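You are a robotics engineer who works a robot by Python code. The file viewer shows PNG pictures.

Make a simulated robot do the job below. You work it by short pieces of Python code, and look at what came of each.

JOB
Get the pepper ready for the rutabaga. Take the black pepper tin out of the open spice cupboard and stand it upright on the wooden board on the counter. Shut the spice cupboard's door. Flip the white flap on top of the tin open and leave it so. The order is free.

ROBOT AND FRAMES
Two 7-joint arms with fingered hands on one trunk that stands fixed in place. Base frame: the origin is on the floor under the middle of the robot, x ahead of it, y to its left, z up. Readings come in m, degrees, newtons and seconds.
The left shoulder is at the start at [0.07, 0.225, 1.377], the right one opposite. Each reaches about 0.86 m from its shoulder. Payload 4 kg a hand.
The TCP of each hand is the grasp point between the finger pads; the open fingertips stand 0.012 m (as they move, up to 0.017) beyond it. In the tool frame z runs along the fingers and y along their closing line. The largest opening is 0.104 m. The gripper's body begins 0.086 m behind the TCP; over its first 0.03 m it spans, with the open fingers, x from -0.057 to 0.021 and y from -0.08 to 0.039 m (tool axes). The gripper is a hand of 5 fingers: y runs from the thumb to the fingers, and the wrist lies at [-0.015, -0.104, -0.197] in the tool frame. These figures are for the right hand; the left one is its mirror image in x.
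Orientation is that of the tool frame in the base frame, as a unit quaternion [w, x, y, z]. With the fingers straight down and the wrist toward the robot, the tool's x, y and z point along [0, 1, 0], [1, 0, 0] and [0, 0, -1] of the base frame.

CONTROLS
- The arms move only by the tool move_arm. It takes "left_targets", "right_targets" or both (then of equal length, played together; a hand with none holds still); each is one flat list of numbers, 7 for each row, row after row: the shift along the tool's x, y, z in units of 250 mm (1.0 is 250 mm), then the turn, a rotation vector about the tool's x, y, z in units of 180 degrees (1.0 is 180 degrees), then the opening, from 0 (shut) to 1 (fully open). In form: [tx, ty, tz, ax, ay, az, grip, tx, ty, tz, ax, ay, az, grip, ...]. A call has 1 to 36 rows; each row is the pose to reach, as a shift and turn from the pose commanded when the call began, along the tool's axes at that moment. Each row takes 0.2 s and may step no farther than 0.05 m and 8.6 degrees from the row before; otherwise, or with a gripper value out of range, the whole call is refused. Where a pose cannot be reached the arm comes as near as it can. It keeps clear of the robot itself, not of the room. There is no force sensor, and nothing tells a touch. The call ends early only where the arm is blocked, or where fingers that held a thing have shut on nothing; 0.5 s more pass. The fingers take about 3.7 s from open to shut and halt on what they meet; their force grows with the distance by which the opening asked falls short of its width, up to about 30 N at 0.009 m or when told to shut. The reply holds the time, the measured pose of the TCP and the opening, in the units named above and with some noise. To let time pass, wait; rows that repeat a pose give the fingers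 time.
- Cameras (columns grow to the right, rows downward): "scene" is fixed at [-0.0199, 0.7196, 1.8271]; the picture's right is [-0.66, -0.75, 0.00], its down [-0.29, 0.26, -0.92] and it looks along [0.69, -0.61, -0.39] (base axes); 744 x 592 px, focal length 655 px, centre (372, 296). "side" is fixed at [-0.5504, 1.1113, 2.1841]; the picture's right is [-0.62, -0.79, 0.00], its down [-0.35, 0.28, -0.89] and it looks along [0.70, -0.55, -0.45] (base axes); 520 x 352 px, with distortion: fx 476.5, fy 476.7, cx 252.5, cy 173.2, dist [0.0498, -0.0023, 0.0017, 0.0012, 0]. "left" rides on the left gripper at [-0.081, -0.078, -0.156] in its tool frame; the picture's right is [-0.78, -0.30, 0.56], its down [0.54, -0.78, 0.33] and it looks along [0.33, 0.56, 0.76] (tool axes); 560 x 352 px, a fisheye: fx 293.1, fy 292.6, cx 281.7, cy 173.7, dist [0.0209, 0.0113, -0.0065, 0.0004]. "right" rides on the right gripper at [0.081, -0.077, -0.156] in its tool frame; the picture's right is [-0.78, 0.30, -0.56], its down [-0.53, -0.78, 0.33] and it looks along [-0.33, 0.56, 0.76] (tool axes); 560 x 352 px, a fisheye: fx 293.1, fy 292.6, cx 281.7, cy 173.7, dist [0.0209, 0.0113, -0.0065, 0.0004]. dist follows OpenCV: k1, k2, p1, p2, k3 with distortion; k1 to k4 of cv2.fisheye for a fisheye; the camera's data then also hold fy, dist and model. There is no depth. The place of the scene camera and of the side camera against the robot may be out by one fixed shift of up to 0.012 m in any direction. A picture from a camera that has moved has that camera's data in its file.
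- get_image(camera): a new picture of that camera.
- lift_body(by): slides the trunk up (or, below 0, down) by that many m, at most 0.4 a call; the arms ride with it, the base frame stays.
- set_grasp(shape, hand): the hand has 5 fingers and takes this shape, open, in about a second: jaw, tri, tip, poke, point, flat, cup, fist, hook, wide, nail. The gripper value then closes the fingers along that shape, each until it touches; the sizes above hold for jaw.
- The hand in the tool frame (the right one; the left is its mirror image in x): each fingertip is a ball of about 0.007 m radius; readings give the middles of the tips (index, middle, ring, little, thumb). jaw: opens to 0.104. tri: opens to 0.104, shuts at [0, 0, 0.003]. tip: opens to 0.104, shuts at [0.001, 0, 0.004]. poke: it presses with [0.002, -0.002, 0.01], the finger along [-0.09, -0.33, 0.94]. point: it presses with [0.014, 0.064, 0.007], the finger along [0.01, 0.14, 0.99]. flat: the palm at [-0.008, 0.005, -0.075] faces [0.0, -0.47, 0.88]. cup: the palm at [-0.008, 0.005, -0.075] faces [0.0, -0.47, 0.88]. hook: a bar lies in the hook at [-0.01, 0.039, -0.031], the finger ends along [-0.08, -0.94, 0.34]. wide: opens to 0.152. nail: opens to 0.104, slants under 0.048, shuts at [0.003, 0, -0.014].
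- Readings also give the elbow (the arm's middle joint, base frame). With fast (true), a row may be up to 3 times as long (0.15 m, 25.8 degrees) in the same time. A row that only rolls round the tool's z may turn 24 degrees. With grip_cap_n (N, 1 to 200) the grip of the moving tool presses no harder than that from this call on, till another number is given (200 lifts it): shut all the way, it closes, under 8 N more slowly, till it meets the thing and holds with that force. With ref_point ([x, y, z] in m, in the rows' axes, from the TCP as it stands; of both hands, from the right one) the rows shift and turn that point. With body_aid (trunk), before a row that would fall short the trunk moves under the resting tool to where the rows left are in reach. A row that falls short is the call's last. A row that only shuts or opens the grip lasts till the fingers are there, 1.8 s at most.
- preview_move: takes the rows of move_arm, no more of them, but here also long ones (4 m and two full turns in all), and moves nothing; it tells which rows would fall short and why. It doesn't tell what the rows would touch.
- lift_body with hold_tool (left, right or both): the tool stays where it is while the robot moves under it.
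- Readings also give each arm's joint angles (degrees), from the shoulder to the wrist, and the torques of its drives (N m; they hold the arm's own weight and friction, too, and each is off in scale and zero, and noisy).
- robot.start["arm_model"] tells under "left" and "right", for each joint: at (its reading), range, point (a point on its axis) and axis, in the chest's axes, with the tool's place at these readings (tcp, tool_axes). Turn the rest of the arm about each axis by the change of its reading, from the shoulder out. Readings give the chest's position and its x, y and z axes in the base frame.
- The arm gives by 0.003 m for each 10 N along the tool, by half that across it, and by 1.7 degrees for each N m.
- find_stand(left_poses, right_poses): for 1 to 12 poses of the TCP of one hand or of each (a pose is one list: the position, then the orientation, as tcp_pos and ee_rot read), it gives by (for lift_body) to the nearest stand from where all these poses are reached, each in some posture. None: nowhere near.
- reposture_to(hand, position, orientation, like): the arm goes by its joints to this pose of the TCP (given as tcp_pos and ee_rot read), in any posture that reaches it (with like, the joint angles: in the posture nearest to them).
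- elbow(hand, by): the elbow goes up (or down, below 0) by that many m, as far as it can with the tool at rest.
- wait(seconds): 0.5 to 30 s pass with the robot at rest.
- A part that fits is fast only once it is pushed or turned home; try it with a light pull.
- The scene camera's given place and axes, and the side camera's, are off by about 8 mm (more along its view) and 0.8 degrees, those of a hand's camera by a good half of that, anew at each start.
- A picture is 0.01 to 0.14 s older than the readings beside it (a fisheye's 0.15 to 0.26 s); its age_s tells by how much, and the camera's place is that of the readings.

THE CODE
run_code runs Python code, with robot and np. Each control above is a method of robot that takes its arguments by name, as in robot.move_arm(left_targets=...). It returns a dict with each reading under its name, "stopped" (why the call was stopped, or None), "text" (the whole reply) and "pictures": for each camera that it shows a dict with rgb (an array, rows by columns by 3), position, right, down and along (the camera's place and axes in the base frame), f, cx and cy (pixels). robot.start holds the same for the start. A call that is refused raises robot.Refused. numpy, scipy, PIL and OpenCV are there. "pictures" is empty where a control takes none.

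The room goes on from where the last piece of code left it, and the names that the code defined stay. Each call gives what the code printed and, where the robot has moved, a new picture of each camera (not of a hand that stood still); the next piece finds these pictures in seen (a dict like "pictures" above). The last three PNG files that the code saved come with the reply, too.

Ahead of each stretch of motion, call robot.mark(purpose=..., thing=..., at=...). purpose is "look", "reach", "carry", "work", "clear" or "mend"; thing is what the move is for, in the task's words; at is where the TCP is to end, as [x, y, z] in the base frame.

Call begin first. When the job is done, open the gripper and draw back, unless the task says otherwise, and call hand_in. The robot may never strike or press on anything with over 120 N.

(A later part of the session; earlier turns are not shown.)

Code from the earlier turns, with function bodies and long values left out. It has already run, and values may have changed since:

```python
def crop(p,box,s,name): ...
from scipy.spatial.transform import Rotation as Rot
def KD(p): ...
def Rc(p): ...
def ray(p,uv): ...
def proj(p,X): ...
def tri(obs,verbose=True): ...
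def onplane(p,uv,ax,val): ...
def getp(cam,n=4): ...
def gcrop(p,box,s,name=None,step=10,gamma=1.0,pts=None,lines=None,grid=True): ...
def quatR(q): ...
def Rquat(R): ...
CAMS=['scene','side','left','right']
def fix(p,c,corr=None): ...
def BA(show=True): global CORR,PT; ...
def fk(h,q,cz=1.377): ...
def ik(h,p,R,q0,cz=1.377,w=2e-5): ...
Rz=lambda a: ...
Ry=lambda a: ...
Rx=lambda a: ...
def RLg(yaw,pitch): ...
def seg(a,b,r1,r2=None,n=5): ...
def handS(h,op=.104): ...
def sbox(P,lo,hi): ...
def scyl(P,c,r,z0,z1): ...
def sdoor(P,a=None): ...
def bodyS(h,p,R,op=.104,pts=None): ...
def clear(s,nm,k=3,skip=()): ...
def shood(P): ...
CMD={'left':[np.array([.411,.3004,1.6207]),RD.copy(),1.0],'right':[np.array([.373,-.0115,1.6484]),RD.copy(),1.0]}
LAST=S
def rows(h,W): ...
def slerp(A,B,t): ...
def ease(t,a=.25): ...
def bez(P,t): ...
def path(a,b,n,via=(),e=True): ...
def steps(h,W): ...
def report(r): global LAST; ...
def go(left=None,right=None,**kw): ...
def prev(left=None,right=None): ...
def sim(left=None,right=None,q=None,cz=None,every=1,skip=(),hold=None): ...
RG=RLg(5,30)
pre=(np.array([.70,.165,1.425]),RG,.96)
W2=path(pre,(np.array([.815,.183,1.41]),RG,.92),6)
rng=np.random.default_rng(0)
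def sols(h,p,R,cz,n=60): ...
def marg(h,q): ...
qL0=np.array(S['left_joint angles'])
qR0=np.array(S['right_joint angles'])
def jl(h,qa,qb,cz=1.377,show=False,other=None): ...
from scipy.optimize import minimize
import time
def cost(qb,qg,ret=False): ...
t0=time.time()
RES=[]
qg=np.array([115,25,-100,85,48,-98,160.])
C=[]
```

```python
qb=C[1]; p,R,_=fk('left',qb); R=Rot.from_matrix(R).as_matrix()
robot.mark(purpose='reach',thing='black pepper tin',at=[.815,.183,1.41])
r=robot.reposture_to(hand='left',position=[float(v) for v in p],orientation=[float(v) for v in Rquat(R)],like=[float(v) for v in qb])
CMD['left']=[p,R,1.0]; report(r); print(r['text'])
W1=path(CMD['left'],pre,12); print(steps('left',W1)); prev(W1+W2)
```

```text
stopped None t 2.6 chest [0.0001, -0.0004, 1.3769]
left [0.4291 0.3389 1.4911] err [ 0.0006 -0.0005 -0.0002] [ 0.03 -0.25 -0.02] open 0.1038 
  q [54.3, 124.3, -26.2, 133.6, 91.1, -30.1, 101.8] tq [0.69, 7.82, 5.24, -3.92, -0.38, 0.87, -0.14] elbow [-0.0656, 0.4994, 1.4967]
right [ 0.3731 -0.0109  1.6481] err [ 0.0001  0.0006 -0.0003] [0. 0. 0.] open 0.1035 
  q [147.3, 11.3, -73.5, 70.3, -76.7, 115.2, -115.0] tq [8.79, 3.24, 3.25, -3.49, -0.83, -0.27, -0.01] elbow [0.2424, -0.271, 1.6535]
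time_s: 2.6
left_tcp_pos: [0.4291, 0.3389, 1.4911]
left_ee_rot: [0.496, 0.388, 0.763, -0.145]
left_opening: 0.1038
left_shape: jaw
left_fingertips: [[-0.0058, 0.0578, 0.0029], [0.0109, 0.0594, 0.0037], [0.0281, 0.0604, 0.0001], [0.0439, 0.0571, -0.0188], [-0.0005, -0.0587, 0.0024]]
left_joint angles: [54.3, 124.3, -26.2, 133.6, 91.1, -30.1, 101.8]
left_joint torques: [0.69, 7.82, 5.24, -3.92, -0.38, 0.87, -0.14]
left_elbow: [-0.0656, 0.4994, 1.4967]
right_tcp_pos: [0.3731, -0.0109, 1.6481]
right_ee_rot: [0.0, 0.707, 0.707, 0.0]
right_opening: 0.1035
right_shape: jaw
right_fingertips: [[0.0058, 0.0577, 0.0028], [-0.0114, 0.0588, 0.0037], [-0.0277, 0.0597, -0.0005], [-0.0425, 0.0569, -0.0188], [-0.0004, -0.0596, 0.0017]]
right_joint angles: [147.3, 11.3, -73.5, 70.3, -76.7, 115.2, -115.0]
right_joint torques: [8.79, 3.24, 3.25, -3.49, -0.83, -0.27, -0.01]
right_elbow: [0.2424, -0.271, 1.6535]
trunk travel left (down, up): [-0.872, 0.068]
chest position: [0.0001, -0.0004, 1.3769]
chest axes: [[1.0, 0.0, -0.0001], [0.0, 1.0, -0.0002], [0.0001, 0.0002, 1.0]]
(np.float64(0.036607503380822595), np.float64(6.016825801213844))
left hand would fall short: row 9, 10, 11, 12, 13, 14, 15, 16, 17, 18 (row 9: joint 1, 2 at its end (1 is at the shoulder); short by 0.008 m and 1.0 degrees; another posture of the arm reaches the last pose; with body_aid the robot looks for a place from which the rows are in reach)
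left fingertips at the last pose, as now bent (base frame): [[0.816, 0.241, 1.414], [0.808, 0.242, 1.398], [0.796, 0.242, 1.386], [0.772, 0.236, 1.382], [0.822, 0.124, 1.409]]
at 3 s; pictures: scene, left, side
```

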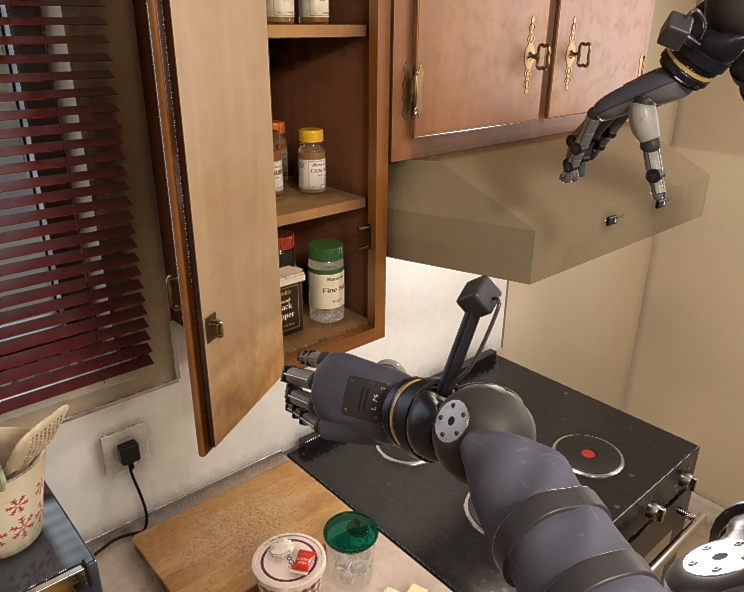

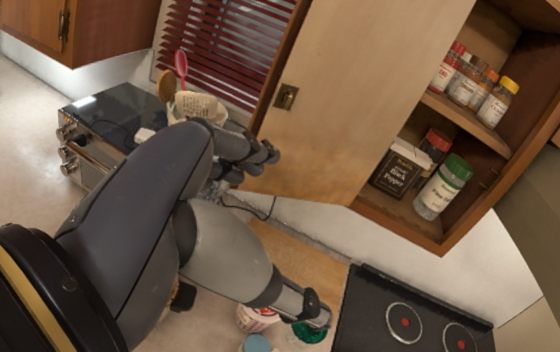

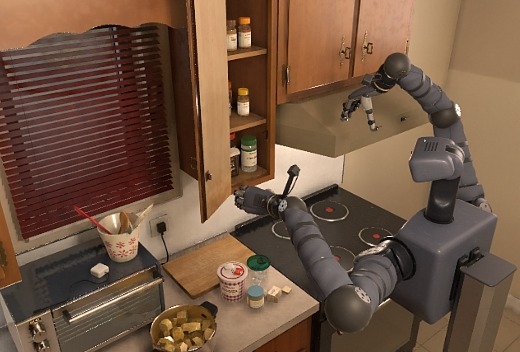

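```python
A1={c:getp(c,5) for c in ['scene','side','left']}
qn=np.array(LAST['left_joint angles'])
def jac(h,q,cz=1.377):
    p,R,_=fk(h,q,cz); J=[]
    for i in range(7):
        d=q.copy(); d[i]+=.01; a,B,_=fk(h,d,cz); J.append(np.r_[a-p,Rot.from_matrix(B@R.T).as_rotvec()]/np.radians(.01))
    return np.array(J).T
def selfm(h,q,p,R,sg,n=60,cz=1.377,ev=4):
    v0=None
    for i in range(n):
        v=np.linalg.svd(jac(h,q,cz))[2][-1]
        v=v*sg if v0 is None else v*np.sign(v@v0); v0=v
        if marg(h,q+5*v)<0: print('  limit',np.round(q)); break
        q,e=ik(h,p,R,q+5*v,cz)
        if i%ev==0: print(np.round(q).astype(int),np.round(fk(h,q,cz)[2][3],2))
for sg in (1,-1): print(sg); selfm('left',qn,CMD['left'][0],CMD['left'][1],sg)
for sg in (1,-1): print('b',sg); selfm('left',C[1],CMD['left'][0],CMD['left'][1],sg)
for p,yaw,pit in [((.62,.2,1.47),-20,35),((.60,.18,1.44),-25,30),((.66,.17,1.44),-8,30),((.55,.25,1.47),-25,30),((.66,.13,1.43),-20,30)]:
    print(p,yaw)
    for q3 in (-60,-90,-120):
        q,e=ik('left',np.array(p),RLg(yaw,pit),np.array([60-q3*.5,20,q3,85,-60-q3,-95,130]),w=1e-5)
        print(np.round(q).astype(int),round(e,4),jl('left',qn,q))
```

```text
1
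[ 57 122 -27 134  90 -33 102] [-0.06  0.51  1.48]
[ 68 112 -32 134  86 -45 101] [-0.03  0.53  1.44]
[ 82 106 -41 134  84 -53 100] [-0.01  0.55  1.4 ]
[ 97 102 -53 134  83 -58 100] [0.01 0.55 1.38]
[112 101 -65 134  82 -62  99] [0.03 0.55 1.37]
[127 100 -79 134  81 -65  99] [0.04 0.55 1.36]
[141 100 -92 134  80 -67  98] [0.05 0.55 1.35]
[ 156  100 -105  134   79  -70   98] [0.06 0.55 1.34]
  limit [ 167.  101. -115.  134.   79.  -72.   97.]
-1
[ 52 127 -26 134  93 -27 101] [-0.07  0.49  1.51]
[ 45 137 -26 134 101 -15  98] [-0.08  0.45  1.56]
[ 41 144 -27 134 114  -8  87] [-0.09  0.43  1.59]
[ 39 146 -28 134 128  -5  74] [-0.09  0.42  1.6 ]
  limit [ 38. 147. -28. 134. 135.  -5.  67.]
b 1
[  47   52   26  134   66 -106   86] [0.23 0.49 1.26]
  limit [  53.   44.   26.  134.   61. -115.   82.]
b -1
[  43   58   26  134   69 -100   89] [0.2  0.51 1.26]
[ 31  67  31 134  73 -89  93] [0.15 0.53 1.29]
[ 17  74  40 134  76 -81  95] [0.11 0.55 1.31]
[  3  77  52 134  78 -76  96] [0.08 0.55 1.32]
[-12  79  65 134  79 -72  97] [0.07 0.55 1.33]
[-27  80  78 134  79 -69  98] [0.06 0.55 1.34]
[-42  80  91 134  80 -67  98] [0.05 0.55 1.35]
[-56  80 104 134  81 -64  99] [0.04 0.55 1.36]
  limit [-64.  80. 111. 134.  81. -63.  99.]
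(0.62, 0.2, 1.47) -20
[  86   32  -48  108   27 -115  124] 0.0 (np.float64(0.094), np.float64(1.437), np.float64(0.324), (-0.0008, 'door', 'index'), np.float64(0.135))
[ 107   41  -75  108   46 -103  141] 0.0 (np.float64(0.09), np.float64(1.42), np.float64(0.327), (0.0164, 'door', 'index'), np.float64(0.135))
[ 130   41 -105  108   59  -88  152] 0.0 (np.float64(0.074), np.float64(1.414), np.float64(0.325), (0.04, 'door', 'index'), np.float64(0.135))
(0.6, 0.18, 1.44) -25
[  79   35  -47  118   25 -111  129] 0.0 (np.float64(0.084), np.float64(1.414), np.float64(0.309), (0.0279, 'door', 'index'), np.float64(0.131))
[103  45 -76 118  42 -99 148] 0.0 (np.float64(0.083), np.float64(1.402), np.float64(0.314), (0.0421, 'door', 'index'), np.float64(0.131))
[ 127   45 -104  118   52  -86  160] 0.0 (np.float64(0.069), np.float64(1.4), np.float64(0.31), (0.0634, 'door', 'index'), np.float64(0.131))
(0.66, 0.17, 1.44) -8
[  90   26  -63   99   20 -115  141] 0.0 (np.float64(0.128), np.float64(1.395), np.float64(0.42), (-0.0187, 'door', 'index'), np.float64(0.112))
[ 102   29  -79   99   34 -110  153] 0.0 (np.float64(0.121), np.float64(1.381), np.float64(0.417), (-0.0137, 'door', 'index'), np.float64(0.112))
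[ 123   29 -106   99   52  -96  167] 0.0 (np.float64(0.099), np.float64(1.368), np.float64(0.409), (0.0217, 'door', 'index'), np.float64(0.112))
(0.55, 0.25, 1.47) -25
[  80   48  -38  126   37 -112  126] 0.0 (np.float64(0.056), np.float64(1.44), np.float64(0.201), (0.0551, 'door', 'index'), np.float64(0.187))
[109  60 -73 126  51 -97 142] 0.0 (np.float64(0.063), np.float64(1.429), np.float64(0.218), (0.0632, 'door', 'index'), np.float64(0.187))
[ 135   60 -103  126   57  -86  150] 0.0 (np.float64(0.057), np.float64(1.426), np.float64(0.227), (0.0732, 'door', 'index'), np.float64(0.187))
(0.66, 0.13, 1.43) -20
[  81   23  -53  103   15 -109  131] 0.0 (np.float64(0.119), np.float64(1.403), np.float64(0.424), (-0.0174, 'door', 'index'), np.float64(0.116))
[ 101   31  -79  103   35 -101  150] 0.0 (np.float64(0.111), np.float64(1.387), np.float64(0.421), (-0.0, 'door', 'index'), np.float64(0.116))
[ 122   30 -105  103   50  -88  164] 0.0 (np.float64(0.09), np.float64(1.379), np.float64(0.408), (0.031, 'door', 'index'), np.float64(0.116))
at 3 s; pictures: none, as the robot has not moved
```

```python
def path2(a,b,n,via=(),Rvia=(),e=True):
    o=[]; rv=[np.zeros(3)]+[Rot.from_matrix(a[1].T@R).as_rotvec() for R in [*Rvia,b[1]]]
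    for i in range(1,n+1):
        t=ease(i/n) if e else i/n
        o.append((bez([a[0],*via,b[0]],t),a[1]@Rot.from_rotvec(bez(rv,t)).as_matrix(),a[2]+(b[2]-a[2])*t))
    return o
def ptxt(left=None,right=None):
    a={}
    if left: a['left_targets']=rows('left',left)
    if right: a['right_targets']=rows('right',right)
    return ' | '.join(l[:230] for l in robot.preview_move(**a)['text'].split('\n') if 'fingertips' not in l)
for via,Rv in [([(.58,.27,1.42)],[RLg(-40,25)]),([(.60,.25,1.38)],[RLg(-45,25)]),([(.54,.33,1.40),(.60,.2,1.40)],[RLg(-45,20),RLg(-25,25)]),([(.54,.33,1.35),(.62,.2,1.38)],[RLg(-50,20),RLg(-35,25)]),([(.54,.33,1.30),(.62,.2,1.35)],[RLg(-55,15),RLg(-45,20)])]:
    W=path2(CMD['left'],pre,16,via,Rv); print(via,steps('left',W),ptxt(W+W2))
    q=qn; o=[]
    for w in W: q,e=ik('left',w[0],w[1],q); o.append((int(q[0]),int(q[1])))
    print(o,min(clear(*bodyS('left',w[0],w[1]),k=1)[0] for w in W[:-4]))
```

```text
[(0.58, 0.27, 1.42)] (np.float64(0.028861542212543587), np.float64(6.2600002170810525)) left hand would fall short: row 13, 14, 15, 16, 17, 18, 19, 20, 21, 22 (row 13: joint 1, 2 at its end (1 is at the shoulder); short by 0.016 m and 4.0 degrees; another posture of the arm reaches the last pose; with body_aid the ro
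[(53, 123), (50, 122), (45, 118), (35, 114), (19, 114), (5, 119), (-4, 125), (-12, 132), (-23, 135), (-34, 137), (-44, 141), (-53, 146), (-65, 146), (-65, 146), (-65, 146), (-65, 146)] (0.015, 'door', 'index')
[(0.6, 0.25, 1.38)] (np.float64(0.03273005195029979), np.float64(6.742752107139411)) left hand would fall short: row 13, 14, 15, 16, 17, 18, 19, 20, 21, 22 (row 13: joint 1, 2 at its end (1 is at the shoulder); short by 0.015 m and 5.0 degrees; another posture of the arm reaches the last pose; with body_aid the ro
[(53, 123), (50, 121), (45, 117), (34, 110), (15, 112), (0, 117), (-10, 123), (-18, 130), (-29, 133), (-39, 136), (-47, 141), (-55, 146), (-65, 146), (-65, 146), (-65, 146), (-65, 146)] (0.0121, 'door', 'index')
[(0.54, 0.33, 1.4), (0.6, 0.2, 1.4)] (np.float64(0.030131130189602992), np.float64(6.477304443873145)) left hand would fall short: row 13, 14, 15, 16, 17, 18, 19, 20, 21, 22 (row 13: joint 1, 2 at its end (1 is at the shoulder); short by 0.018 m and 5.0 degrees; another posture of the arm reaches the last pose; with body_aid the ro
[(53, 123), (51, 121), (49, 117), (45, 109), (43, 94), (51, 78), (57, 67), (62, 58), (66, 50), (71, 42), (74, 34), (78, 27), (89, 24), (94, 21), (97, 18), (97, 17)] (0.0252, 'door', 'index')
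[(0.54, 0.33, 1.35), (0.62, 0.2, 1.38)] (np.float64(0.03388657646698613), np.float64(7.564593670563233)) every row is in reach
[(53, 123), (52, 121), (50, 116), (49, 108), (47, 98), (49, 85), (53, 74), (58, 64), (63, 55), (67, 46), (72, 38), (77, 30), (81, 22), (90, 20), (96, 18), (97, 17)] (0.0165, 'door', 'index')
[(0.54, 0.33, 1.3), (0.62, 0.2, 1.35)] (np.float64(0.037665140926258826), np.float64(8.927598282935994)) every row is in reach
[(53, 123), (53, 121), (53, 116), (54, 108), (54, 100), (53, 92), (54, 83), (57, 74), (61, 64), (66, 54), (71, 44), (77, 34), (82, 26), (86, 20), (95, 18), (97, 17)] (0.0141, 'door', 'index')
at 3 s; pictures: scene, side
```

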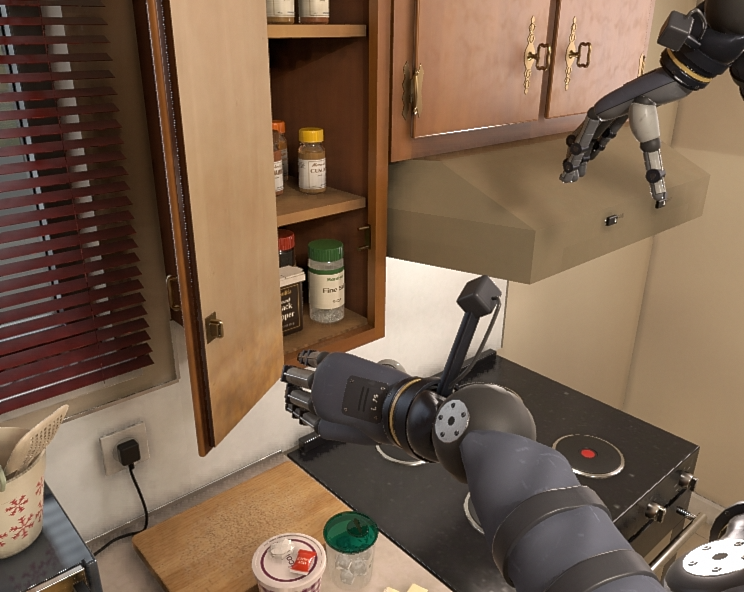

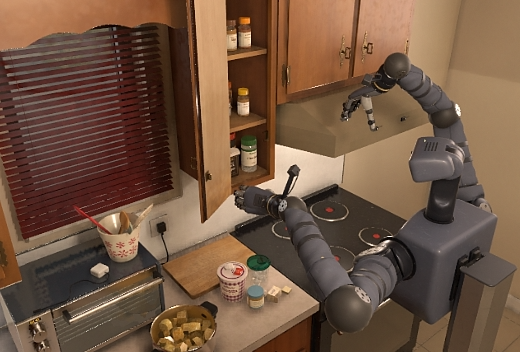

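```python
pre=(np.array([.695,.158,1.412]),RG,.96)
W2=path(pre,(np.array([.815,.183,1.41]),RG,.92),6)
for via,Rv in [([(.525,.315,1.335),(.59,.16,1.38)],[RLg(-55,20),RLg(-35,25)]),([(.52,.30,1.35),(.58,.16,1.39)],[RLg(-52,20),RLg(-32,25)]),([(.525,.32,1.32),(.59,.16,1.375)],[RLg(-55,20),RLg(-37,25)])]:
    W=path2(CMD['left'],pre,16,via,Rv); print(via,steps('left',W),ptxt(W+W2))
    print([clear(*bodyS('left',w[0],w[1]),k=1)[0][0] for w in W])
q=sim(W,every=3)
```

```text
[(0.525, 0.315, 1.335), (0.59, 0.16, 1.38)] (np.float64(0.034088451977099095), np.float64(7.915807552927964)) every row is in reach
[0.1246, 0.1176, 0.1076, 0.0968, 0.087, 0.0787, 0.0717, 0.0654, 0.0595, 0.0533, 0.0464, 0.0383, 0.0302, 0.0252, 0.0227, 0.0219]
[(0.52, 0.3, 1.35), (0.58, 0.16, 1.39)] (np.float64(0.03290975542082085), np.float64(7.483484133627258)) every row is in reach
[0.125, 0.119, 0.1107, 0.102, 0.0935, 0.0862, 0.0798, 0.0738, 0.0676, 0.0607, 0.0527, 0.0429, 0.0328, 0.0262, 0.0228, 0.0219]
[(0.525, 0.32, 1.32), (0.59, 0.16, 1.375)] (np.float64(0.03481881371011802), np.float64(8.063664626956069)) every row is in reach
[0.1246, 0.1173, 0.107, 0.0958, 0.0859, 0.0775, 0.0705, 0.0643, 0.0584, 0.0523, 0.0455, 0.0376, 0.0298, 0.025, 0.0226, 0.0219]
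0 self 0.28 cam cam 
  left [0.431 0.339 1.486] q[ 54 124 -27 134  90 -30 103] e0.000 el[-0.06  0.5   1.5 ] [(0.1246, 'door', 'middle'), (0.2708, 'stileL', 'index')]
3 self 0.317 cam cam 
  left [0.474 0.319 1.423] q[ 52 110 -34 136  64 -32 121] e0.000 el[0.   0.54 1.45] [(0.0962, 'door', 'ring'), (0.2229, 'stileL', 'index')]
6 self 0.282 cam index 
  left [0.538 0.264 1.377] q[ 54  78 -36 135  41 -62 131] e0.000 el[0.14 0.55 1.34] [(0.0713, 'door', 'index'), (0.1504, 'stileL', 'index')]
9 self 0.19 cam index 
  left [0.601 0.202 1.378] q[ 68  47 -49 126  22 -95 136] e0.000 el[0.29 0.46 1.3 ] [(0.0535, 'door', 'index'), (0.0953, 'stileL', 'index')]
12 self 0.14 wrist index 
  left [0.666 0.162 1.401] q[  84   24  -63   99   13 -115  144] e0.000 el[0.38 0.34 1.35] [(0.0311, 'door', 'index'), (0.0553, 'stileL', 'index')]
15 self 0.133 wrist index 
  left [0.695 0.158 1.412] q[  99   18  -81   82   27 -115  158] e0.000 el[0.39 0.31 1.43] [(0.0238, 'door', 'index'), (0.0416, 'stileL', 'index')]
at 3 s; pictures: scene, side
```

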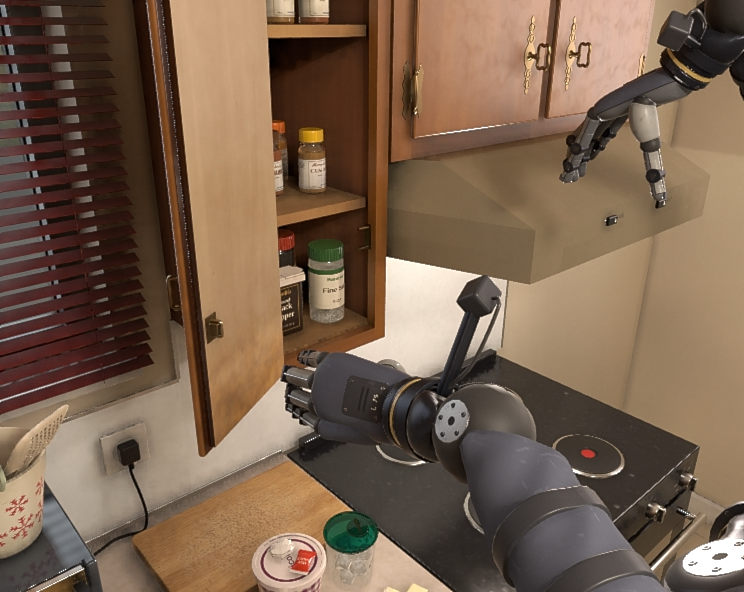

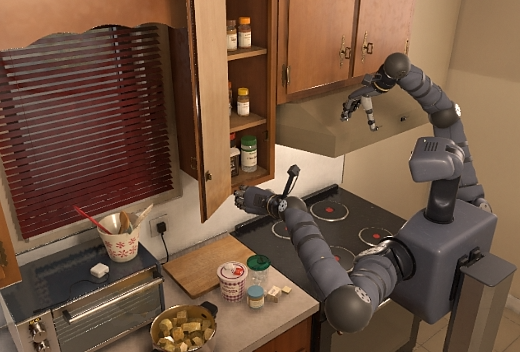

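```python
W=path2(CMD['left'],pre,16,[(.525,.315,1.335),(.59,.16,1.38)],[RLg(-55,20),RLg(-35,25)])
robot.mark(purpose='reach',thing='black pepper tin',at=[.815,.183,1.41])
r=go(W); print(r['left_fingertips'])
A2={c:getp(c,5) for c in CAMS}
gcrop(A2['left'],(140,40,460,340),4,'a.png',20,0.65)
gcrop(A2['right'],(100,0,330,180),5,'b.png',20,0.65)
gcrop(A2['scene'],(250,150,560,380),4,'c.png',20,0.65)
```

```text
stopped None t 6.3 chest [-0.0004, 0.0003, 1.3767]
left [0.6957 0.1571 1.4107] err [ 0.0007 -0.0009 -0.0013] [ 0.02 -0.31  0.03] open 0.0955 
  q [98.7, 17.7, -81.2, 82.5, 27.1, -115.1, 157.9] tq [17.72, 1.4, 6.26, -0.13, -0.83, -0.12, -0.19] elbow [0.3859, 0.3065, 1.4288]
right [ 0.3732 -0.011   1.6481] err [ 0.0002  0.0005 -0.0003] [0. 0. 0.] open 0.1035 
  q [147.3, 11.2, -73.5, 70.1, -76.7, 115.2, -115.1] tq [9.51, 2.03, 2.99, -3.84, -0.8, -0.3, -0.04] elbow [0.2436, -0.2706, 1.6536]
[[-0.0056, 0.0554, 0.0041], [0.0117, 0.0566, 0.0032], [0.0273, 0.0587, -0.0002], [0.0433, 0.0556, -0.0179], [0.0002, -0.0579, 0.0018]]
at 6 s; pictures: scene, left, side, a.png, b.png, c.png
```

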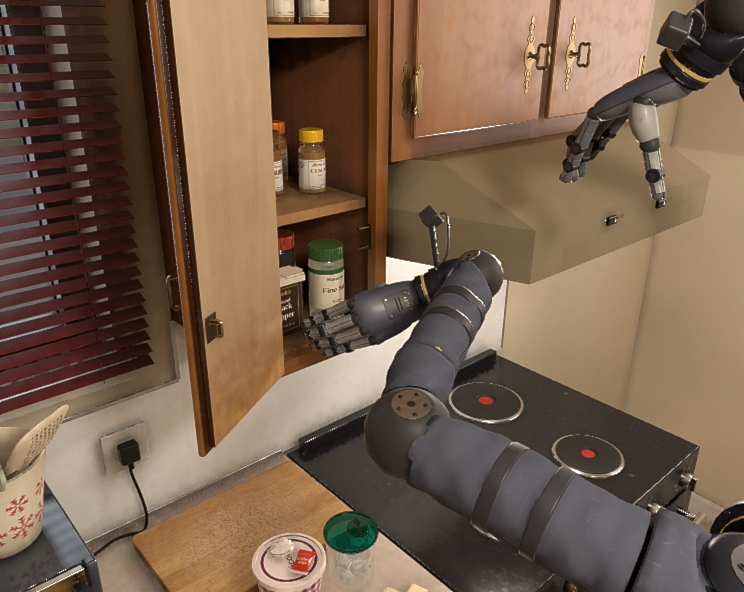

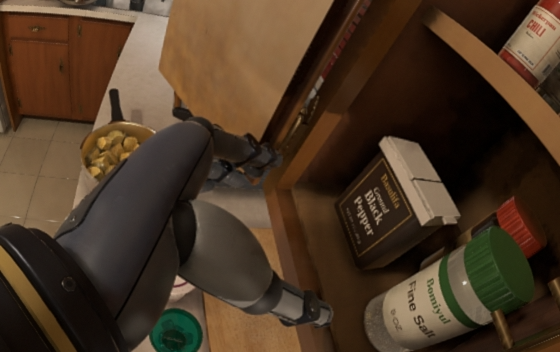

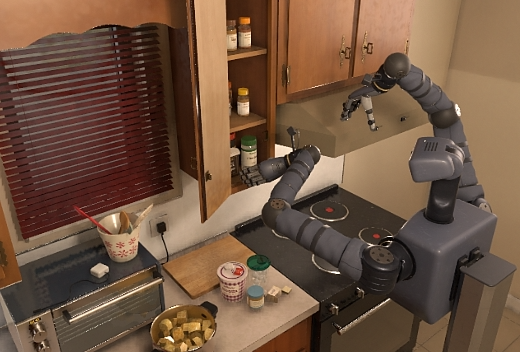

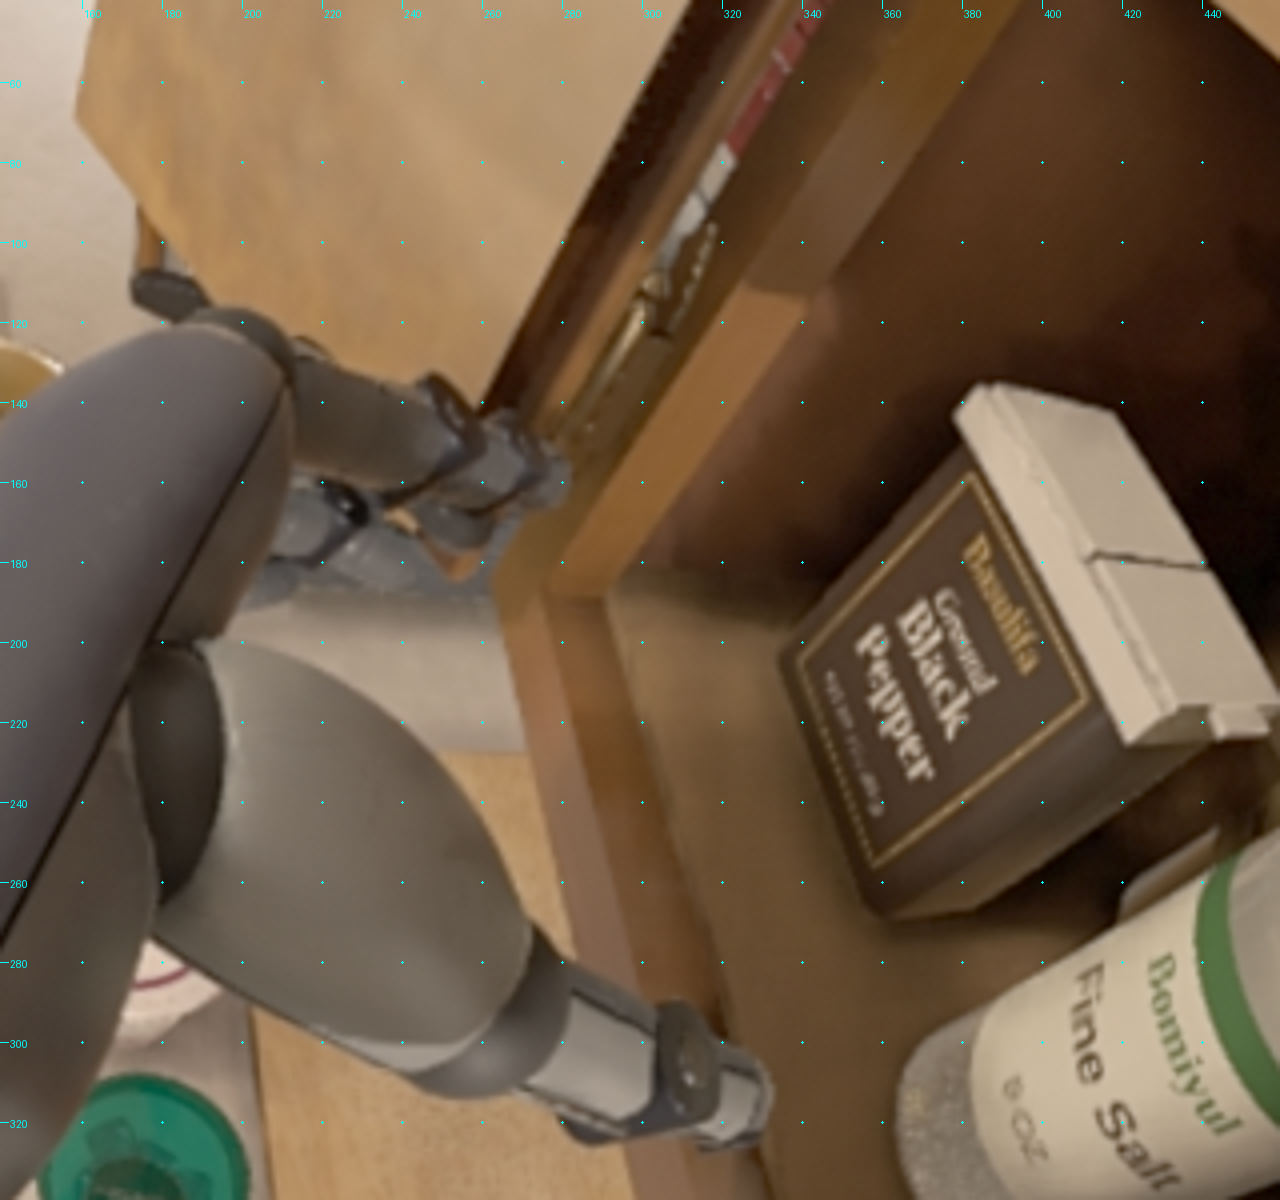

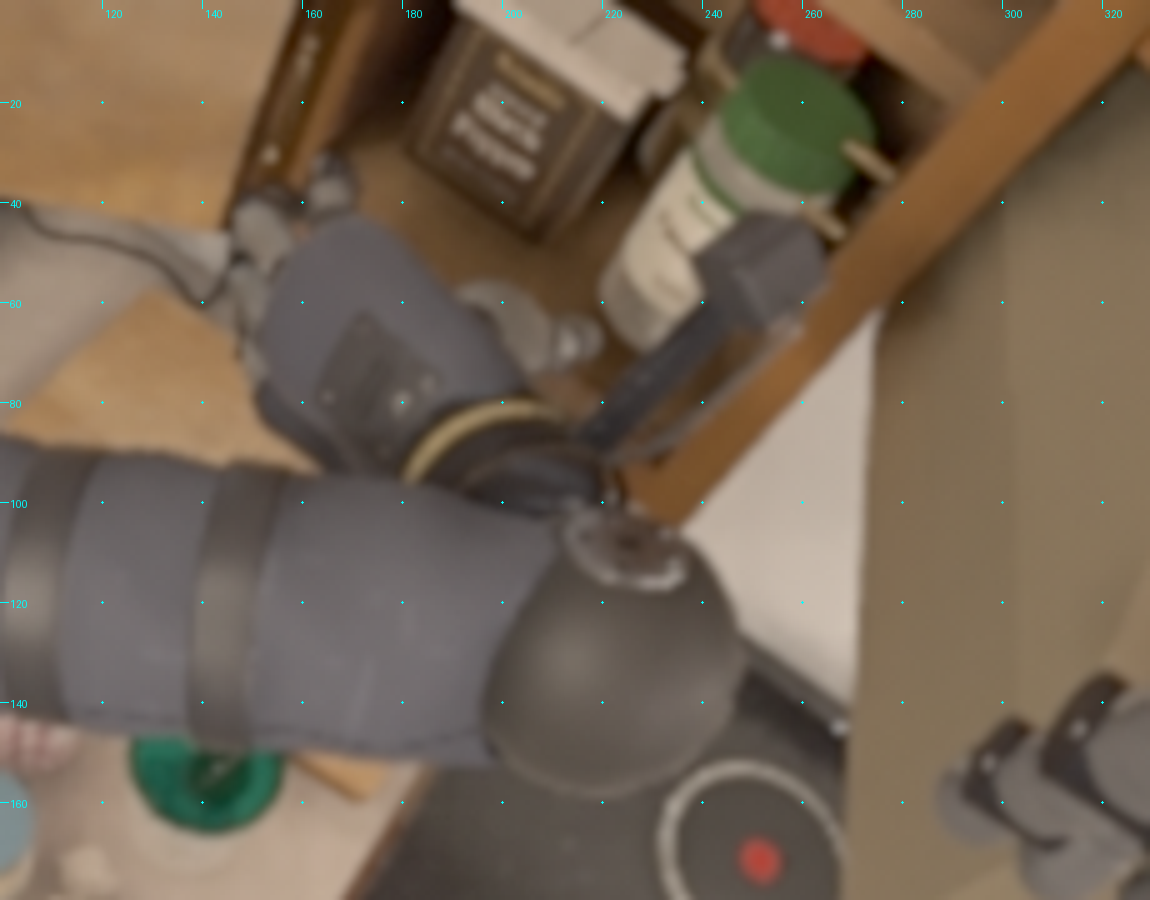

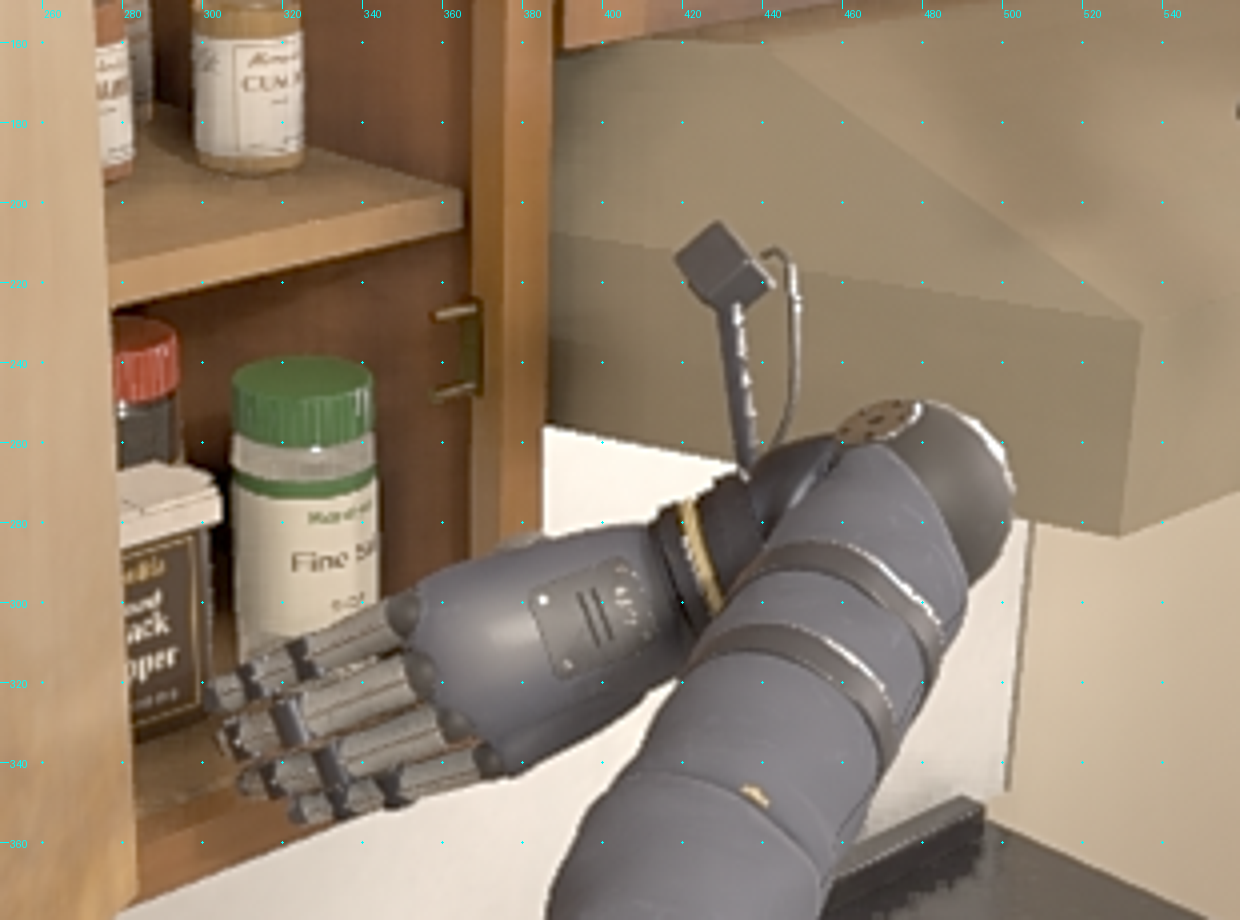

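```python
gcrop(A2['left'],(320,125,475,280),8,'a.png',10,0.6)
gcrop(A1['left'],(335,115,500,265),8,'b.png',10,0.6)
gcrop(A2['left'],(240,0,560,352),4,'c.png',20,0.5)
```

```text
at 6 s; pictures: a.png, b.png, c.png
```

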